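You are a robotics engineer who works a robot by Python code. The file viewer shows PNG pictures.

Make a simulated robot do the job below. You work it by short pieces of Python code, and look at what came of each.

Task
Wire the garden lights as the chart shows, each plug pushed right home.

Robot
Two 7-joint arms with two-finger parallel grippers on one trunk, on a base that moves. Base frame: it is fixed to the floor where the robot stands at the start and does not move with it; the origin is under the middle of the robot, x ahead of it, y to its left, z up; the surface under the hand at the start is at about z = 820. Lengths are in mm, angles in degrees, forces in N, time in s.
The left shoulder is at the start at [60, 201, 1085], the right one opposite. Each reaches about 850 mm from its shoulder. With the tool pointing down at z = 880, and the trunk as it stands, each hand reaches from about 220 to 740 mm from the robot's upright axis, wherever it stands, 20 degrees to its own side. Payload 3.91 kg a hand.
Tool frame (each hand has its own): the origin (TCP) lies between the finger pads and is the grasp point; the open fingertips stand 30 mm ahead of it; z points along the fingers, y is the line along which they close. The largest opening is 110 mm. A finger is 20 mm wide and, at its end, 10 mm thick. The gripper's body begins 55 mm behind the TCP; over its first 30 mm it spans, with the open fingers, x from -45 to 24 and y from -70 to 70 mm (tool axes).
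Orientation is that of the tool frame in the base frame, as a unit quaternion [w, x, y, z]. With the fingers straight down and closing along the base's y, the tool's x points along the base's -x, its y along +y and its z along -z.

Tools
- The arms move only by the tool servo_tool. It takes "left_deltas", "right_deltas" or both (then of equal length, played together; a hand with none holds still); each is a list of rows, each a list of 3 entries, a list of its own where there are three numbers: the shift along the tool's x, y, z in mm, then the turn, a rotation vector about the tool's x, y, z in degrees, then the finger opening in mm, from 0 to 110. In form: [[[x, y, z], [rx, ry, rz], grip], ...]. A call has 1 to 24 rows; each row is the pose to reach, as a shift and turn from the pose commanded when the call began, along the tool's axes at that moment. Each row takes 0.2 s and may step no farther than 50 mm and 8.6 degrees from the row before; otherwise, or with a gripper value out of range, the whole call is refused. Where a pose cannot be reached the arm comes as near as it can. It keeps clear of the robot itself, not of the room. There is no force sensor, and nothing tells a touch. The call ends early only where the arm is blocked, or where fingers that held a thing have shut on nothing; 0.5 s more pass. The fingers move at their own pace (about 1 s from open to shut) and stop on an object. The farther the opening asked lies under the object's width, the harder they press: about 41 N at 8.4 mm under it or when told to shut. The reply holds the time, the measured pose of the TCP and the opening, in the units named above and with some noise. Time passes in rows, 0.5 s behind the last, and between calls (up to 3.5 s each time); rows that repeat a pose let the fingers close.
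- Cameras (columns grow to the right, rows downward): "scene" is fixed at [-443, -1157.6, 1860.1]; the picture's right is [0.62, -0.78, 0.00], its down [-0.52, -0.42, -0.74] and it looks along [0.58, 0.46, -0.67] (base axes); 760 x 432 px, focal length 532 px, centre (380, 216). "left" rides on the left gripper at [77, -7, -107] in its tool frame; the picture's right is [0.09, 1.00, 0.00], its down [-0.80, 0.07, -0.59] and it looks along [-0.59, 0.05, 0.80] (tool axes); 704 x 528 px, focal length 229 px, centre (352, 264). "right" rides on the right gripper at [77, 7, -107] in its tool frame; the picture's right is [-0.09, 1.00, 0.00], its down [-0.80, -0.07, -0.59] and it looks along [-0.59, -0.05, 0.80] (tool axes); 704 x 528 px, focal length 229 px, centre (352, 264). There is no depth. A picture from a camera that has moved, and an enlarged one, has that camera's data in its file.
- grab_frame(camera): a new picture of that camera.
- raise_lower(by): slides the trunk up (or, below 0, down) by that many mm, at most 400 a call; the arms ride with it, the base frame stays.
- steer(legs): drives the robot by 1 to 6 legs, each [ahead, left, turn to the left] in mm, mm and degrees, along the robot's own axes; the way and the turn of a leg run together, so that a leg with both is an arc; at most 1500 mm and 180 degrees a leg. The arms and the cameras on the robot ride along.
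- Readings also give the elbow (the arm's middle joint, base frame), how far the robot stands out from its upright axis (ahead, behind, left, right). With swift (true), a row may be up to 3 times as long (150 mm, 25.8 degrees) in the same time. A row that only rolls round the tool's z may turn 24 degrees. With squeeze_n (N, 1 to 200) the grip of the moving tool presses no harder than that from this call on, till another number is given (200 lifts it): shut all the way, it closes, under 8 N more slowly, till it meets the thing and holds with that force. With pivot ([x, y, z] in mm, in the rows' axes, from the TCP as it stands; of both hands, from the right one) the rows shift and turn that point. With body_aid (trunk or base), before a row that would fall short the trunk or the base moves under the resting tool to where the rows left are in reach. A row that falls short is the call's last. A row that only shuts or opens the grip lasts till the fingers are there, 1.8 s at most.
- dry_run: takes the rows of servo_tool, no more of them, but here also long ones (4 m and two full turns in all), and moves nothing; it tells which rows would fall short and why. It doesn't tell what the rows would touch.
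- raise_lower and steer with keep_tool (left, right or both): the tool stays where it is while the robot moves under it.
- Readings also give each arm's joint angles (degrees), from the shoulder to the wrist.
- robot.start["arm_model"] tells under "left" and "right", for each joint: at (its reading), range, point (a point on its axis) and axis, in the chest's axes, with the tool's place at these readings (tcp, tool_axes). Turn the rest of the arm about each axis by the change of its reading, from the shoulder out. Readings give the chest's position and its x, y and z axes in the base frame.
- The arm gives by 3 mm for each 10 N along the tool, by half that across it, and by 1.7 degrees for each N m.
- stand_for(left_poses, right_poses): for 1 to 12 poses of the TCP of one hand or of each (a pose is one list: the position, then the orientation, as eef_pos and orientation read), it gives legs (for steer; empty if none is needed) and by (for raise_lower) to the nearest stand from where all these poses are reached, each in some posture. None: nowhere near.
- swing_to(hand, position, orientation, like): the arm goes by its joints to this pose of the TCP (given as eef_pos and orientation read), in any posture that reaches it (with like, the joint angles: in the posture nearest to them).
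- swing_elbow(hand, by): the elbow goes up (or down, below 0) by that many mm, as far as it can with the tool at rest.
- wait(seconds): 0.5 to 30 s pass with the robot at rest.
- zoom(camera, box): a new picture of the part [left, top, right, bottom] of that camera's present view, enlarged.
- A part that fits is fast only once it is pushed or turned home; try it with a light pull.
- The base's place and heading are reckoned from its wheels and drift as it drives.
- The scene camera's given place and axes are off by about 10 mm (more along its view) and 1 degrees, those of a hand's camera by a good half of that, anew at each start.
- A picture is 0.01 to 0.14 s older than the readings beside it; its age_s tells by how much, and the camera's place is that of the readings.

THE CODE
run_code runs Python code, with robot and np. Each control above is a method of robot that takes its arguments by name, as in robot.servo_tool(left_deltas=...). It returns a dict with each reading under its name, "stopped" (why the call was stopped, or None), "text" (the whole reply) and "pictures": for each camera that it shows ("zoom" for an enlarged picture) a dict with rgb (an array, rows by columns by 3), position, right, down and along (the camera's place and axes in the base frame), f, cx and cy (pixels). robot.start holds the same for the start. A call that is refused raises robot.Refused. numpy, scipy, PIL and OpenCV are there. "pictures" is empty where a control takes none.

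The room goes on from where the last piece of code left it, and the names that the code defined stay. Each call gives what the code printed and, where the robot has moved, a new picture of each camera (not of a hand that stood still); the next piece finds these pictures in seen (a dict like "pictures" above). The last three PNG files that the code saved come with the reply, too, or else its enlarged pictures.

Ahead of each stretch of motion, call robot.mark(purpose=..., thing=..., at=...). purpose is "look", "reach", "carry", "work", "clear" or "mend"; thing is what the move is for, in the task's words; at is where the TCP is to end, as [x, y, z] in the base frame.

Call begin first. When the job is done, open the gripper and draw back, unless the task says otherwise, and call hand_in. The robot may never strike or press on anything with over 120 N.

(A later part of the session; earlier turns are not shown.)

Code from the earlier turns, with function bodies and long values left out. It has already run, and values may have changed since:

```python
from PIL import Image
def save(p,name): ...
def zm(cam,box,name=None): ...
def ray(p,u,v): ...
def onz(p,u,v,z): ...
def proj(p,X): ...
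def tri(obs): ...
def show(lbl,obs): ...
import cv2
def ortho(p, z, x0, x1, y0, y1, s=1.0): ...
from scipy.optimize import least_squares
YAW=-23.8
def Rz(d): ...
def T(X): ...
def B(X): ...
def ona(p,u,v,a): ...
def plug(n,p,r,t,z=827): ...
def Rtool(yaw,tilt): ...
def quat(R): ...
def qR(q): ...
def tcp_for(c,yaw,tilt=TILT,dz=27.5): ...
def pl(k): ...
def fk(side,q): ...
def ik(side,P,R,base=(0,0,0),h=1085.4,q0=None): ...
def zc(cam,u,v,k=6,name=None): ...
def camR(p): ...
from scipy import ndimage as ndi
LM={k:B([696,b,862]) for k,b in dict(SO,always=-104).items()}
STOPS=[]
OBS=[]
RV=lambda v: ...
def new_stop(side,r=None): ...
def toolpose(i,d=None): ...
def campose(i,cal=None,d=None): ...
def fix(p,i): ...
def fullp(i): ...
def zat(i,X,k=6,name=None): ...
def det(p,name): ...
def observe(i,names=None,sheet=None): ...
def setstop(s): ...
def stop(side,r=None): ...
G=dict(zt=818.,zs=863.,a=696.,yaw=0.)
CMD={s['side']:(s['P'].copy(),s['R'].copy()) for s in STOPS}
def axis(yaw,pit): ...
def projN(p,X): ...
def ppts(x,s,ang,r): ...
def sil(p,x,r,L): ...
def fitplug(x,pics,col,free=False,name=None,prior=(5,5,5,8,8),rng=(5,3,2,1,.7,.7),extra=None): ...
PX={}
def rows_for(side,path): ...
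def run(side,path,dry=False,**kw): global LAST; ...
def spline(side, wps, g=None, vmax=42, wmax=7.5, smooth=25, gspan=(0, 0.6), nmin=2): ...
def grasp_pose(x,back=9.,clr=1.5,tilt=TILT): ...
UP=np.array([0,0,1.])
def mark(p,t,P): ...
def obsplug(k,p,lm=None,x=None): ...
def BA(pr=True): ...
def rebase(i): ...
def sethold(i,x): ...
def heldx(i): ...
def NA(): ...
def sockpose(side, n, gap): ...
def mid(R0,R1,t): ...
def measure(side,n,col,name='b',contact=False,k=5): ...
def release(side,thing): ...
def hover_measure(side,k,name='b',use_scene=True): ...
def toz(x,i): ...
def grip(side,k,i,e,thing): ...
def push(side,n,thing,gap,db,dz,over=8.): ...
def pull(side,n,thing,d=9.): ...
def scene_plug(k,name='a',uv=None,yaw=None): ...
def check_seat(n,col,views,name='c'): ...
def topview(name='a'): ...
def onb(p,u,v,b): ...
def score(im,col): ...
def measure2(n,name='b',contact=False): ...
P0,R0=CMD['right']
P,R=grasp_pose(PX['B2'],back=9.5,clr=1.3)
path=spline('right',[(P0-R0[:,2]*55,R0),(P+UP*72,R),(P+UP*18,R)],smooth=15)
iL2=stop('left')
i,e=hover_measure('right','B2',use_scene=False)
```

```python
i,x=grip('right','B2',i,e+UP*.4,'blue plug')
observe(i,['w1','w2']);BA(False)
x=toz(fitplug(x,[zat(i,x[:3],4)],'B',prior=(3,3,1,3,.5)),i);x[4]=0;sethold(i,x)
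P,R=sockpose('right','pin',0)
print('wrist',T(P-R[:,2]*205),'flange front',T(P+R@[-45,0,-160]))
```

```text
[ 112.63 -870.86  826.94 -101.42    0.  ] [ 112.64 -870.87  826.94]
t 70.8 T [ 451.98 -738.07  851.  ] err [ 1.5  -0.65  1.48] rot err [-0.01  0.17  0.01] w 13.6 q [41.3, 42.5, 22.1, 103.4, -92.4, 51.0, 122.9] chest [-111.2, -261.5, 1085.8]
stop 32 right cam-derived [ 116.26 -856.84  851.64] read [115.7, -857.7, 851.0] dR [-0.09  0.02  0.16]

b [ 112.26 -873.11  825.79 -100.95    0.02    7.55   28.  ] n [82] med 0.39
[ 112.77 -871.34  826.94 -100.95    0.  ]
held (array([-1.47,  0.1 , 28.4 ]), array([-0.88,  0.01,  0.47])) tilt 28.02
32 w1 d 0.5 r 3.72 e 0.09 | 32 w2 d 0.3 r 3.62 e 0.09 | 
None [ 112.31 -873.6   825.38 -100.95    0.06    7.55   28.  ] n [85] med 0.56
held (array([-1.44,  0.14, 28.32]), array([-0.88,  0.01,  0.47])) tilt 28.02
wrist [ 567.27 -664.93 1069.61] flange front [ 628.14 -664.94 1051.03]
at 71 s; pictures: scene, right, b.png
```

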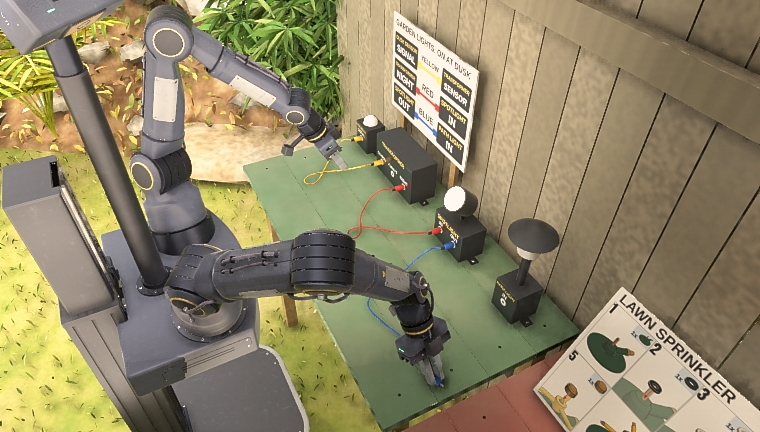

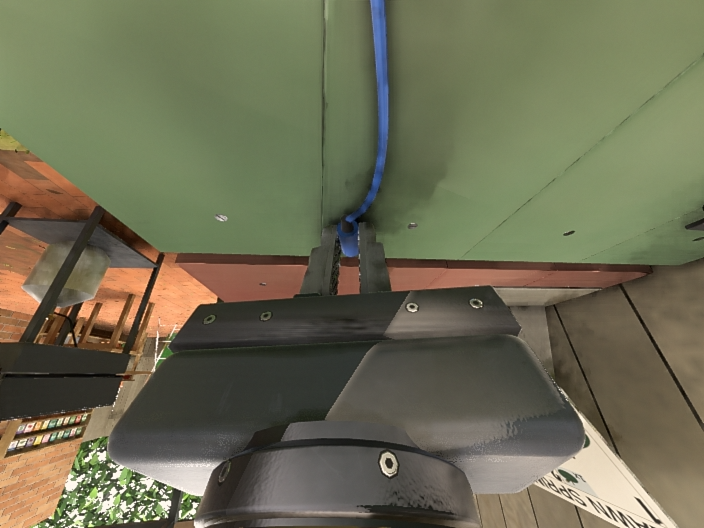

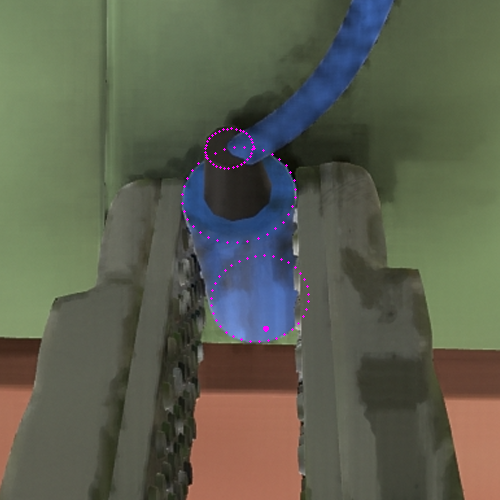

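```python
P,R=sockpose('right','pin',14)
P0,R0=CMD['right'];bias=B([0,-0.5,-2.0])
path=spline('right',[(P0+UP*45,R0),(B([560,-678,920]),mid(R0,R,.9)),(P-NA()*28+UP*3+bias,R),(P+bias,R)],smooth=14,vmax=38);print(len(path))
mark('carry','blue plug',sockpose('right','pin',0)[0])
r=run('right',path)
def partial_ring(i,n,k=5,rad=9.6):
    p=zat(i,LM[n],k);im=cv2.GaussianBlur(p['rgb'].astype(np.float32),(0,0),1);g=im.min(2);c=np.zeros(2)
    for W in (2.5,1.2,.6):
        ang=np.linspace(0,2*np.pi,180,endpoint=False);t=np.arange(rad-W,rad+W,.04);pts=[]
        for a in ang:
            yz=c+np.outer(t,[np.cos(a),np.sin(a)]);uv=projN(p,LM[n]+np.c_[np.zeros(len(t)),yz]@Rz(YAW).T)
            v=ndi.map_coordinates(g,[uv[:,1]-.5,uv[:,0]-.5],order=1,mode='nearest');d=ndi.gaussian_filter1d(v,3,order=1);j=np.argmin(d)
            if 4<j<len(t)-5 and v[min(j+12,len(t)-1)]<95 and v[max(j-12,0)]>140: pts.append(yz[j])
        pts=np.array(pts)
        if len(pts)<20: print('no ring',i,len(pts));return None
        rr=least_squares(lambda c_:np.linalg.norm(pts-c_,axis=1)-rad,c,loss='cauchy',f_scale=.15);c=rr.x
    print('ring',i,n,c,len(pts),np.median(abs(rr.fun)).round(3))
    OBS.append((i,n,(proj(p,LM[n]+B([0,*c]))-[p['cx'],p['cy']])/p['f'],p['f']));return c
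iL2=stop('left');observe(iL2,['w5']);partial_ring(iL2,'pin',6);partial_ring(iL2,'always',5)
i,x=measure2('pin')
```

```text
16
t 74.5 T [ 648.85 -665.78  888.8 ] err [-0.73 -0.33  2.16] rot err [ 0.21  0.16 -0.03] w 13.6 q [43.3, 57.0, 43.1, 73.5, -70.5, 40.0, 18.4] chest [-110.9, -261.7, 1086.0]
stop 33 left cam-derived [ 383.41 -343.83 1027.48] read [382.4, -344.0, 1028.2] dR [ 0.04 -0.12  0.05]
33 w5 d 0.8 r 3.37 e 0.11 | 
no ring 33 0
no ring 33 15
stop 34 right cam-derived [ 326.05 -871.12  888.53] read [325.0, -871.0, 888.8] dR [-0.23 -0.08 -0.  ]
34 w2 d 0.8 r 3.60 e 0.07 | 34 w3 d 1.3 r 3.48 e 0.14 | 
b [ 338.26 -876.84  864.25  -23.73   -1.34    7.55   28.  ] n [9, 63] med 0.53
by hand pose [-14.58  -1.02  -0.38] fit [-14.81  -1.01  -0.13] tip [-5.32 -0.98 -0.67] actual-cmd [-0.54 -0.5   1.69]
at 74 s; pictures: scene, right, b.png, c.png
```

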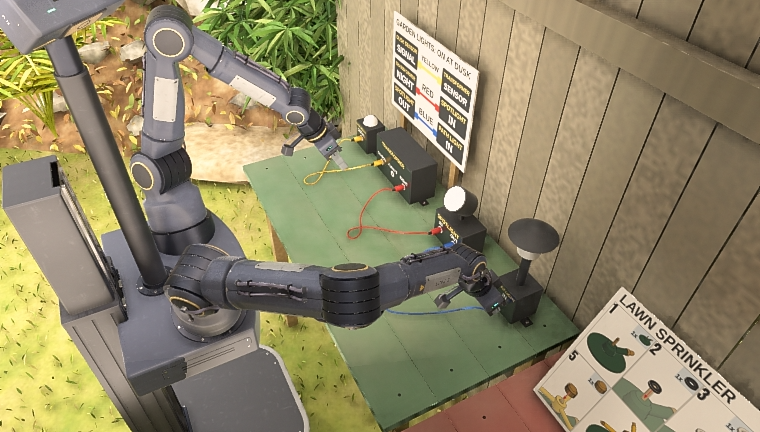

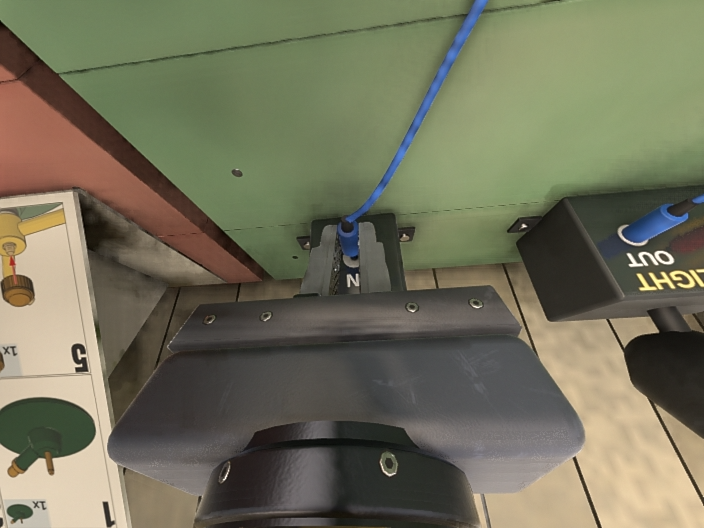

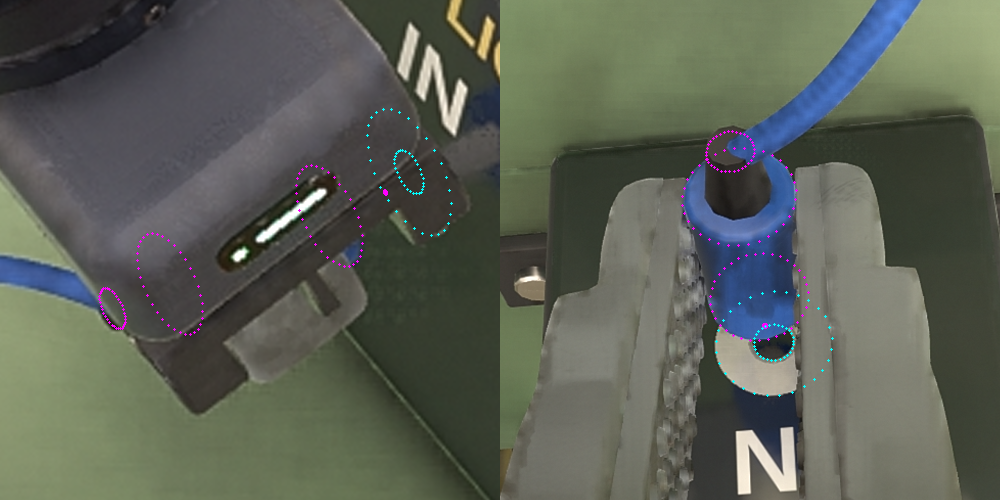

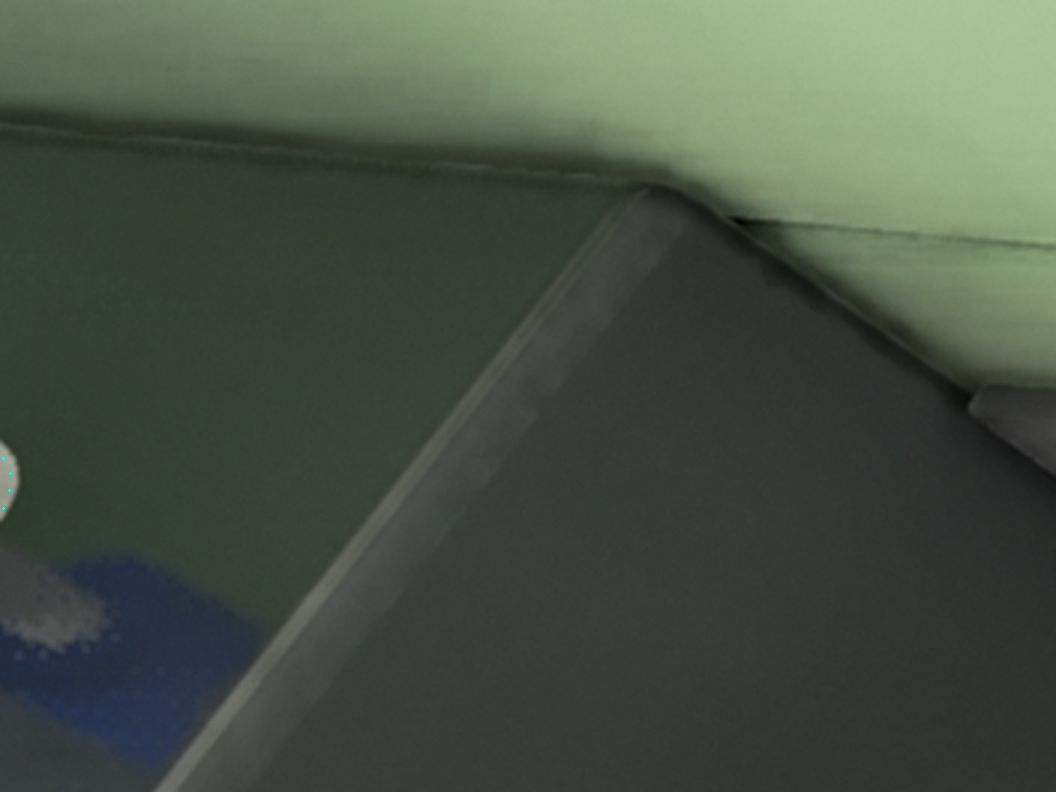

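```python
partial_ring(i,'pin');partial_ring(i,'sout',5);BA(False)
x0=heldx(i);print(T(x0[:3]-LM['pin'])+[14,0,0],x0[3:],T(x0[:3]+axis(*x0[3:])*23.5-LM['pin']))
p=zat(iL2,LM['pin'],6);im=cv2.resize(p['rgb'][132:396,0:352],None,fx=3,fy=3,interpolation=cv2.INTER_CUBIC)
ang=np.linspace(0,2*np.pi,30);ex=np.array([LM['pin']+B([0,r*np.cos(a),r*np.sin(a)]) for r in(3.3,9.6) for a in ang])
for pts,c in [(ex,(0,255,255)),(np.r_[ppts(x0,np.full(30,14),ang,7.5),ppts(x0,np.full(30,-14),ang,7.5),ppts(x0,np.full(30,20.5),ang,2.6)],(255,0,255))]:
    for u in (projN(p,pts)-[0,132])*3: cv2.circle(im,(int(u[0]),int(u[1])),1,c,-1)
Image.fromarray(im).save('a.png')
check_seat('sout','B',[i,iL2])
```

```text
ring 34 pin [-0.2 -0. ] 61 0.002
ring 34 sout [-0.24 -0.03] 124 0.0
[-14.65  -0.84  -0.32] [-23.47  -0.12] [-5.15 -0.7  -0.37]
c [ 440.5  -681.89  864.14  -24.91    0.65    7.55   28.  ] n [106, 120] med 0.74
sout seat [-0.04  0.53 -0.22]
at 74 s; pictures: a.png, c.png
```

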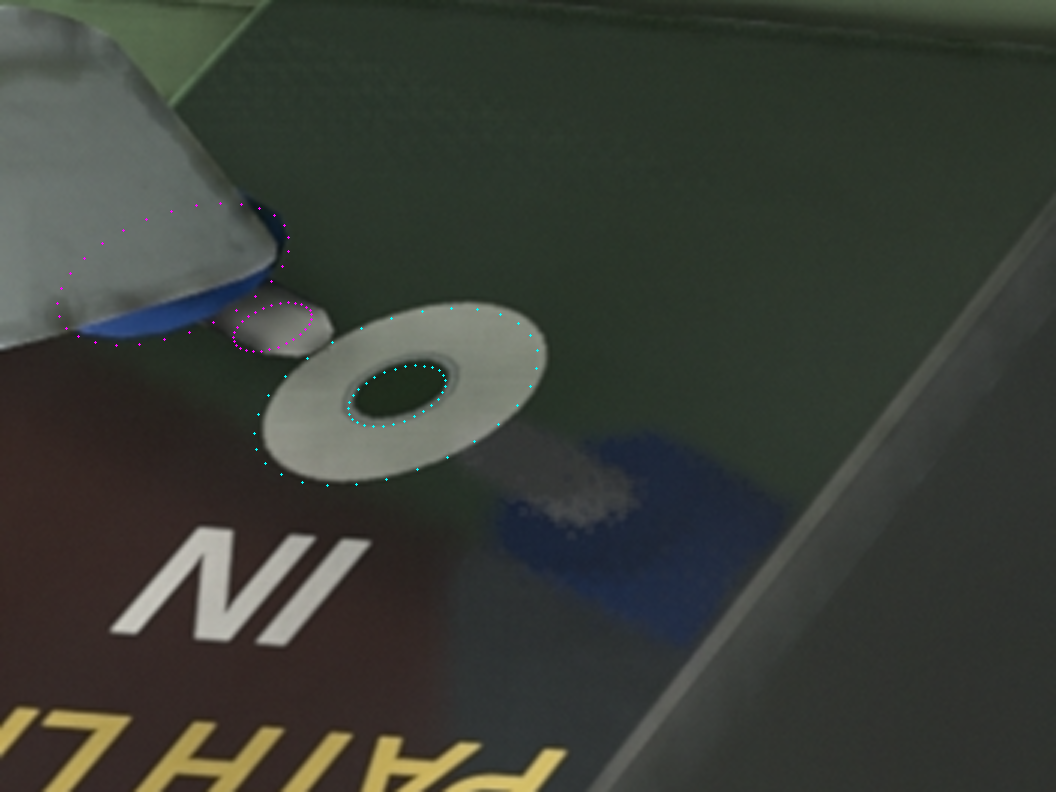

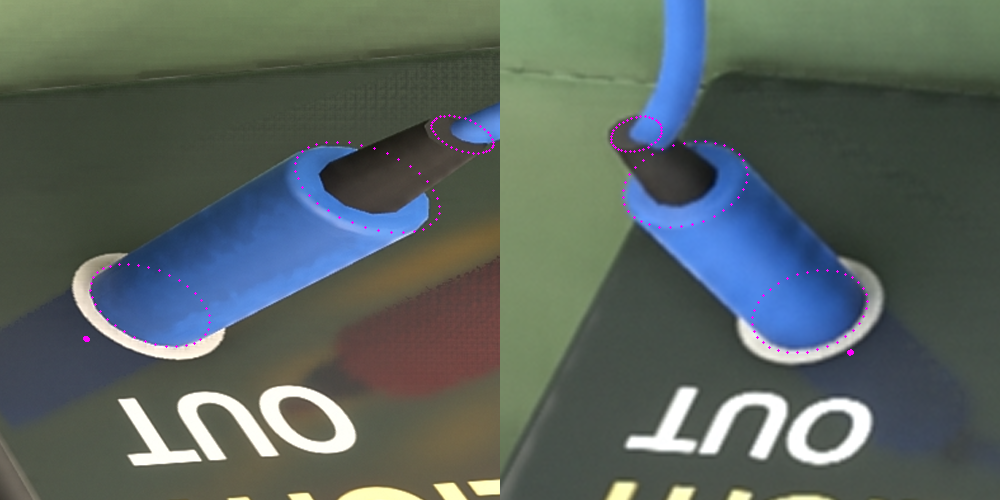

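```python
r=push('right','pin','blue plug',14.8,.8,.35,over=8.2)
def measure3():
    i=stop('right');STOPS[i]['cmd']=None
    observe(i,['w2','w3']);BA(False);partial_ring(i,'sout',5);BA(False)
    x0=heldx(i);p=zat(i,x0[:3],5)
    x=fitplug(x0,[p],'B',name='b',prior=(.3,.3,.3,1,1),extra=ex)
    print('by hand pose',T(x0[:3]-LM['pin'])+[14,0,0],'actual-cmd',T(toolpose(i)[0]-CMD['right'][0]))
    p=zat(iL2,LM['pin'],6);Image.fromarray(cv2.resize(p['rgb'][132:396,0:352],None,fx=2,fy=2,interpolation=cv2.INTER_CUBIC)).save('c.png')
measure3()
```

```text
t 75.9 T [ 664.91 -665.03  887.9 ] err [-7.66 -0.38  2.21] rot err [0.26 1.   0.01] w 13.6 q [40.7, 59.9, 43.4, 67.2, -68.5, 43.3, 14.8] chest [-112.9, -257.6, 1086.1]
stop 35 right cam-derived [ 338.54 -875.2   888.55] read [340.0, -876.8, 887.9] dR [-0.02  0.11  0.13]
35 w2 d 1.7 r 3.56 e 0.07 | 35 w3 d 2.7 r 3.46 e 0.14 | 
ring 35 sout [0.06 0.18] 122 0.039
b [ 354.17 -882.85  863.28  -23.26   -1.08    7.55   28.  ] n [68] med 0.44
by hand pose [0.61 0.05 0.02] actual-cmd [-8.06 -0.33  3.28]
at 76 s; pictures: scene, right, b.png, c.png
```

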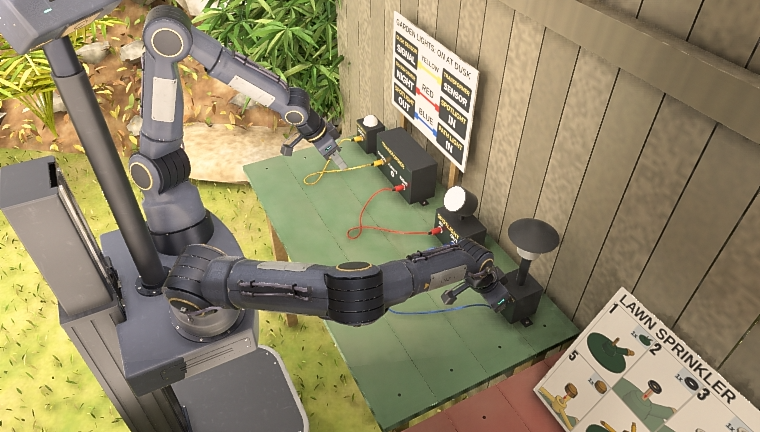

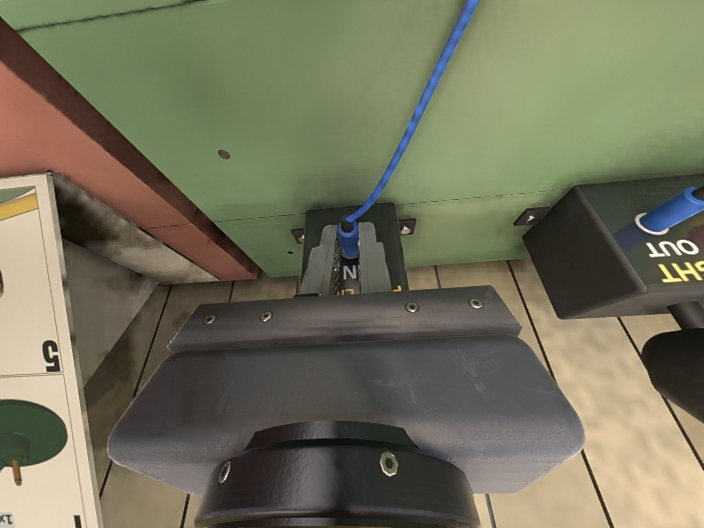

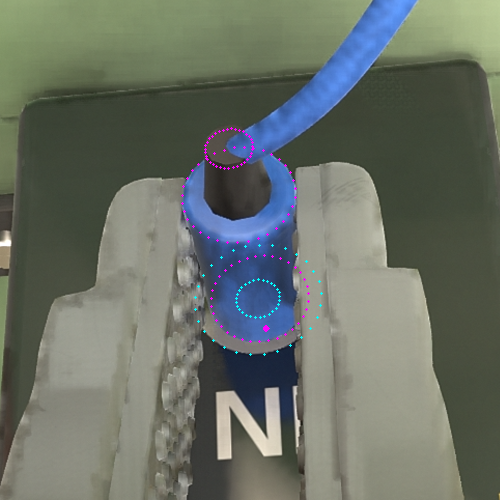

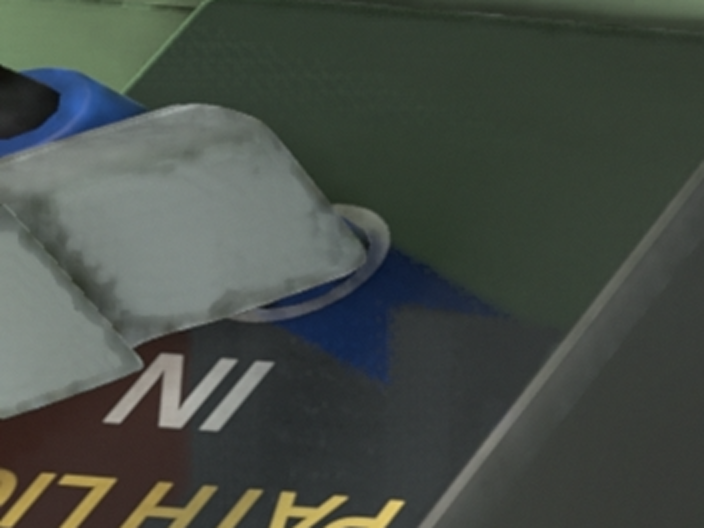

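```python
r=pull('right','pin','blue plug',9.3)
measure3()
```

```text
t 76.8 T [ 664.56 -664.97  887.5 ] err [ 1.28 -0.32  0.51] rot err [0.14 0.37 0.07] w 13.6 q [41.3, 58.9, 43.0, 69.2, -69.0, 41.7, 16.1] chest [-109.4, -260.7, 1085.6]
stop 36 right cam-derived [ 339.61 -875.77  887.47] read [339.7, -876.6, 887.5] dR [-0.14 -0.   -0.03]
36 w2 d 1.0 r 3.57 e 0.08 | 36 w3 d 1.9 r 3.41 e 0.15 | 
ring 36 sout [ 0.07 -0.85] 124 0.038
b [ 352.85 -881.97  864.19  -23.33   -1.54    7.55   28.  ] n [65] med 0.5
by hand pose [ 0.65  0.16 -0.15] actual-cmd [ 0.97 -0.16  1.59]
at 77 s; pictures: scene, b.png, c.png
```

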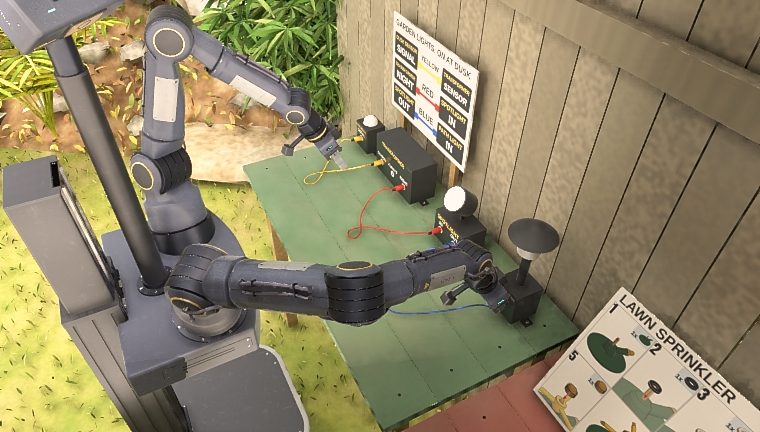

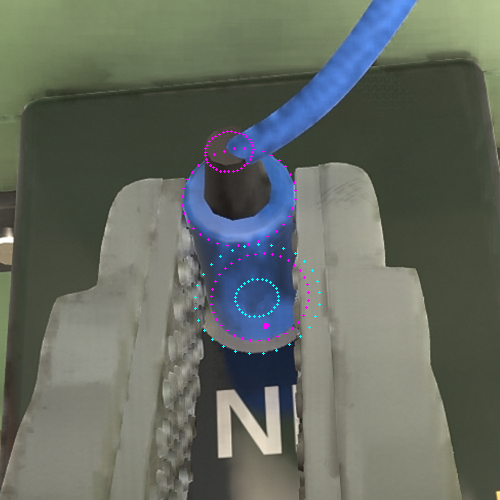

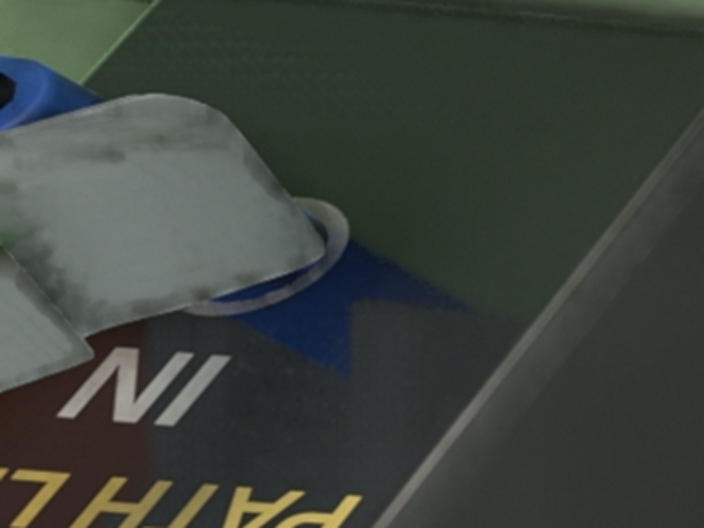

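```python
release('right','blue plug')
P0,R0=CMD['right'];PK=B([490,-600,1040])
mark('clear','blue plug',PK)
r=run('right',spline('right',[(P0-R0[:,2]*55,R0),(PK,R0)],smooth=15,g=70,gspan=(.3,1)))
iR=stop('right');observe(iR,['w2','w3','always']);BA(False)
tl=[]
for n,c in [('signal','Y'),('sensor','Y'),('night','R'),('sin','R'),('sout','B'),('pin','B')]:
    x0=np.r_[LM[n]-NA()*14,YAW+G['yaw'],0];p=zat('scene',x0[:3]);k=p['f']/((x0[:3]-p['position'])@p['along']);cc=proj(p,LM[n]+UP*8-NA()*8);z=5/k
    im=cv2.warpAffine(p['rgb'],np.array([[z,0,200-z*(cc[0]-.5)-.5],[0,z,200-z*(cc[1]-.5)-.5]]),(400,400),flags=cv2.INTER_CUBIC)
    for s_,r_ in [(14,7.5),(-13.5,7.5),(-24,3)]:
        for u in (projN(p,ppts(x0,np.full(30,s_),ang,r_))-cc)*z+200: cv2.circle(im,(int(u[0]),int(u[1])),1,(255,0,255),-1)
    tl.append(im)
Image.fromarray(np.vstack([np.hstack(tl[:3]),np.hstack(tl[3:])])).save('a.png')
check_seat('pin','B',['scene',iR],'b');check_seat('sout','B',['scene',iR],'c')
```

```text
t 77.8 T [ 663.5  -664.56  891.  ] err [0.23 0.09 4.01] rot err [-0.06 -0.15 -0.12] w 28.6 q [41.3, 58.6, 42.8, 69.6, -69.5, 41.0, 16.6] chest [-109.7, -260.5, 1085.7]
t 80.0 T [ 490.21 -598.25 1042.9 ] err [0.21 1.75 2.9 ] rot err [-0.06  0.08 -0.35] w 70.0 q [59.7, 19.4, 59.5, 109.4, -53.6, 40.0, 25.6] chest [-111.1, -259.9, 1084.0]
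stop 37 right cam-derived [ 206.51 -743.85 1044.18] read [207.1, -745.2, 1042.9] dR [ 0.   -0.07  0.22]
37 w2 d 0.2 r 3.44 e 0.11 | 37 always d 0.8 r 9.50 e 0.10 | 
b [ 351.98 -881.45  864.56  -23.95   -0.89    7.55   28.  ] n [117, 116] med 0.57
pin seat [-0.26  0.25  0.2 ]
c [ 440.15 -682.03  864.38  -22.29   -1.81    7.55   28.  ] n [118, 119] med 0.52
sout seat [-0.19  0.18  0.04]
at 80 s; pictures: scene, right, a.png, b.png, c.png
```

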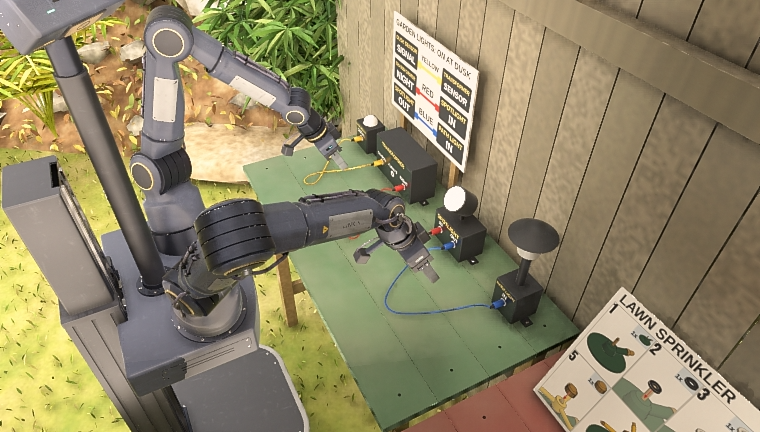

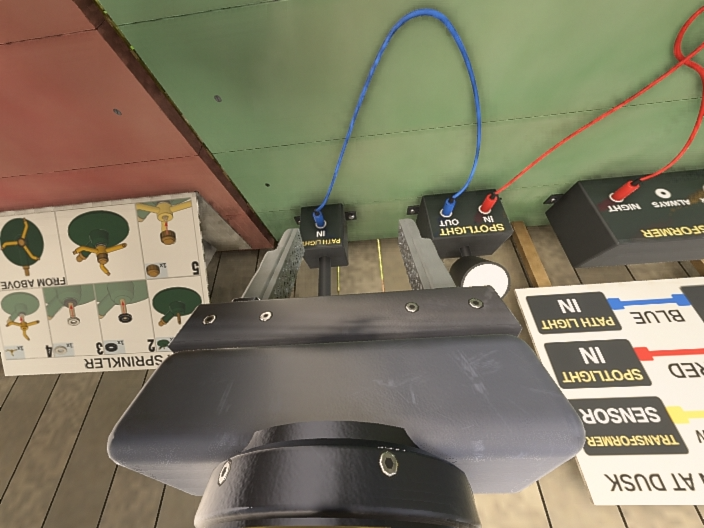

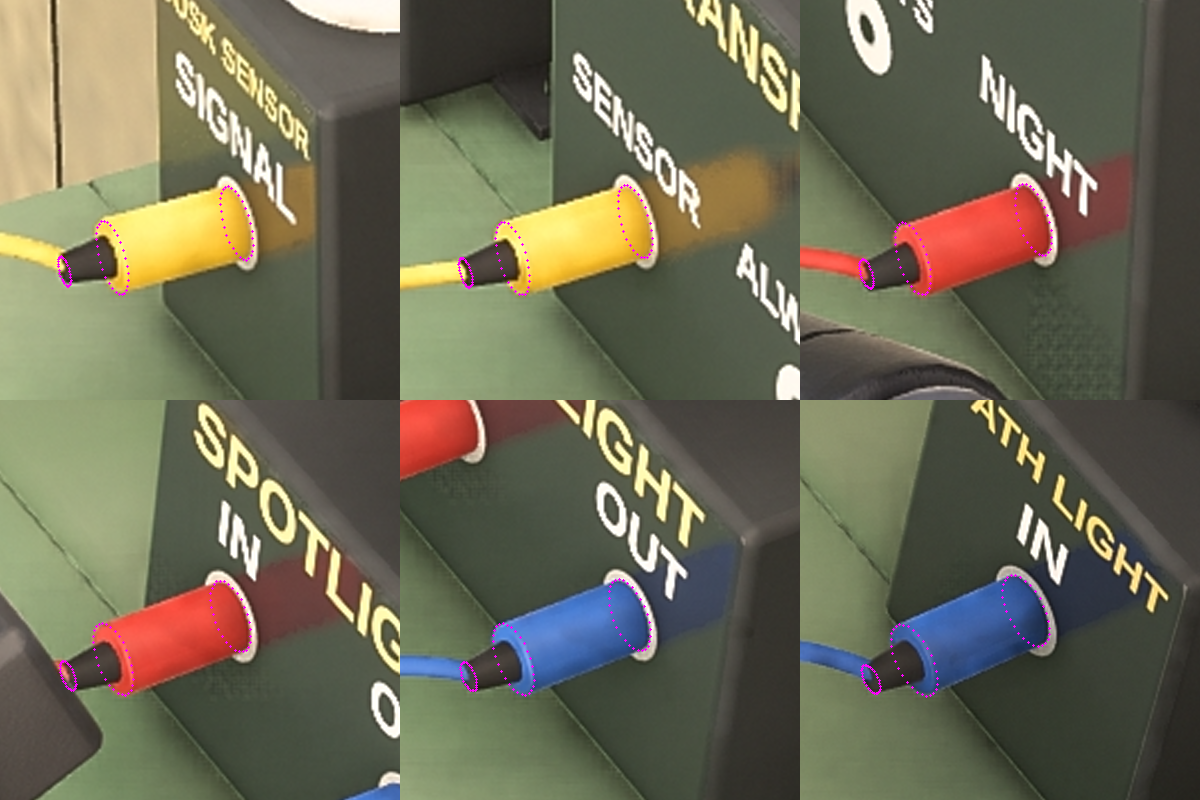

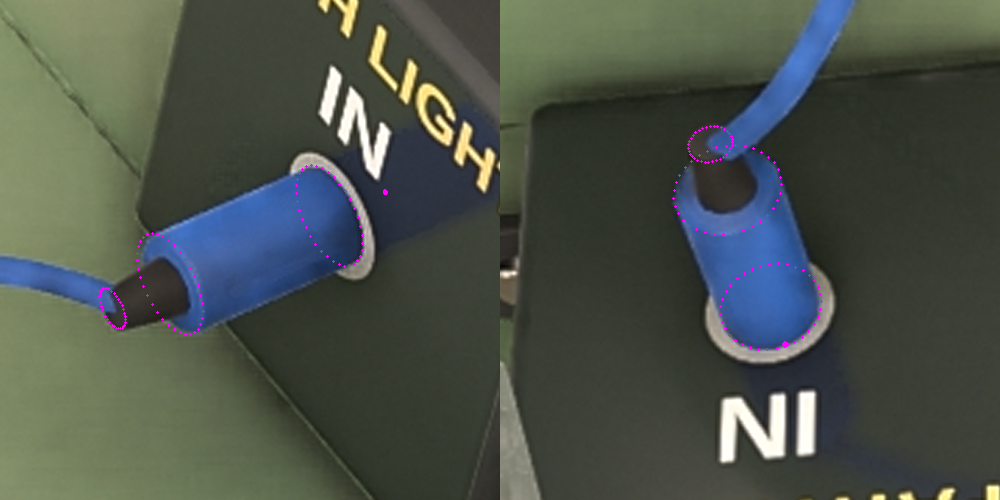

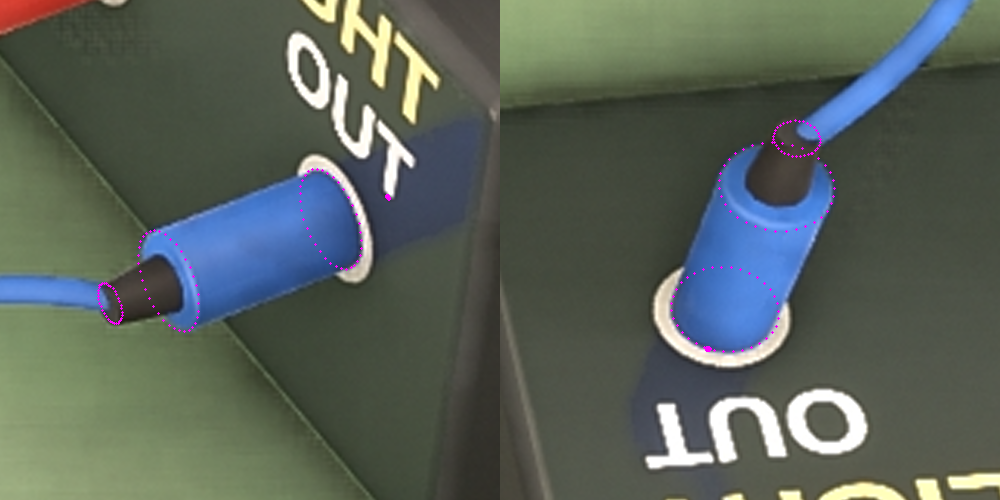

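Request:
hand_in()

```text
Handed in.
```

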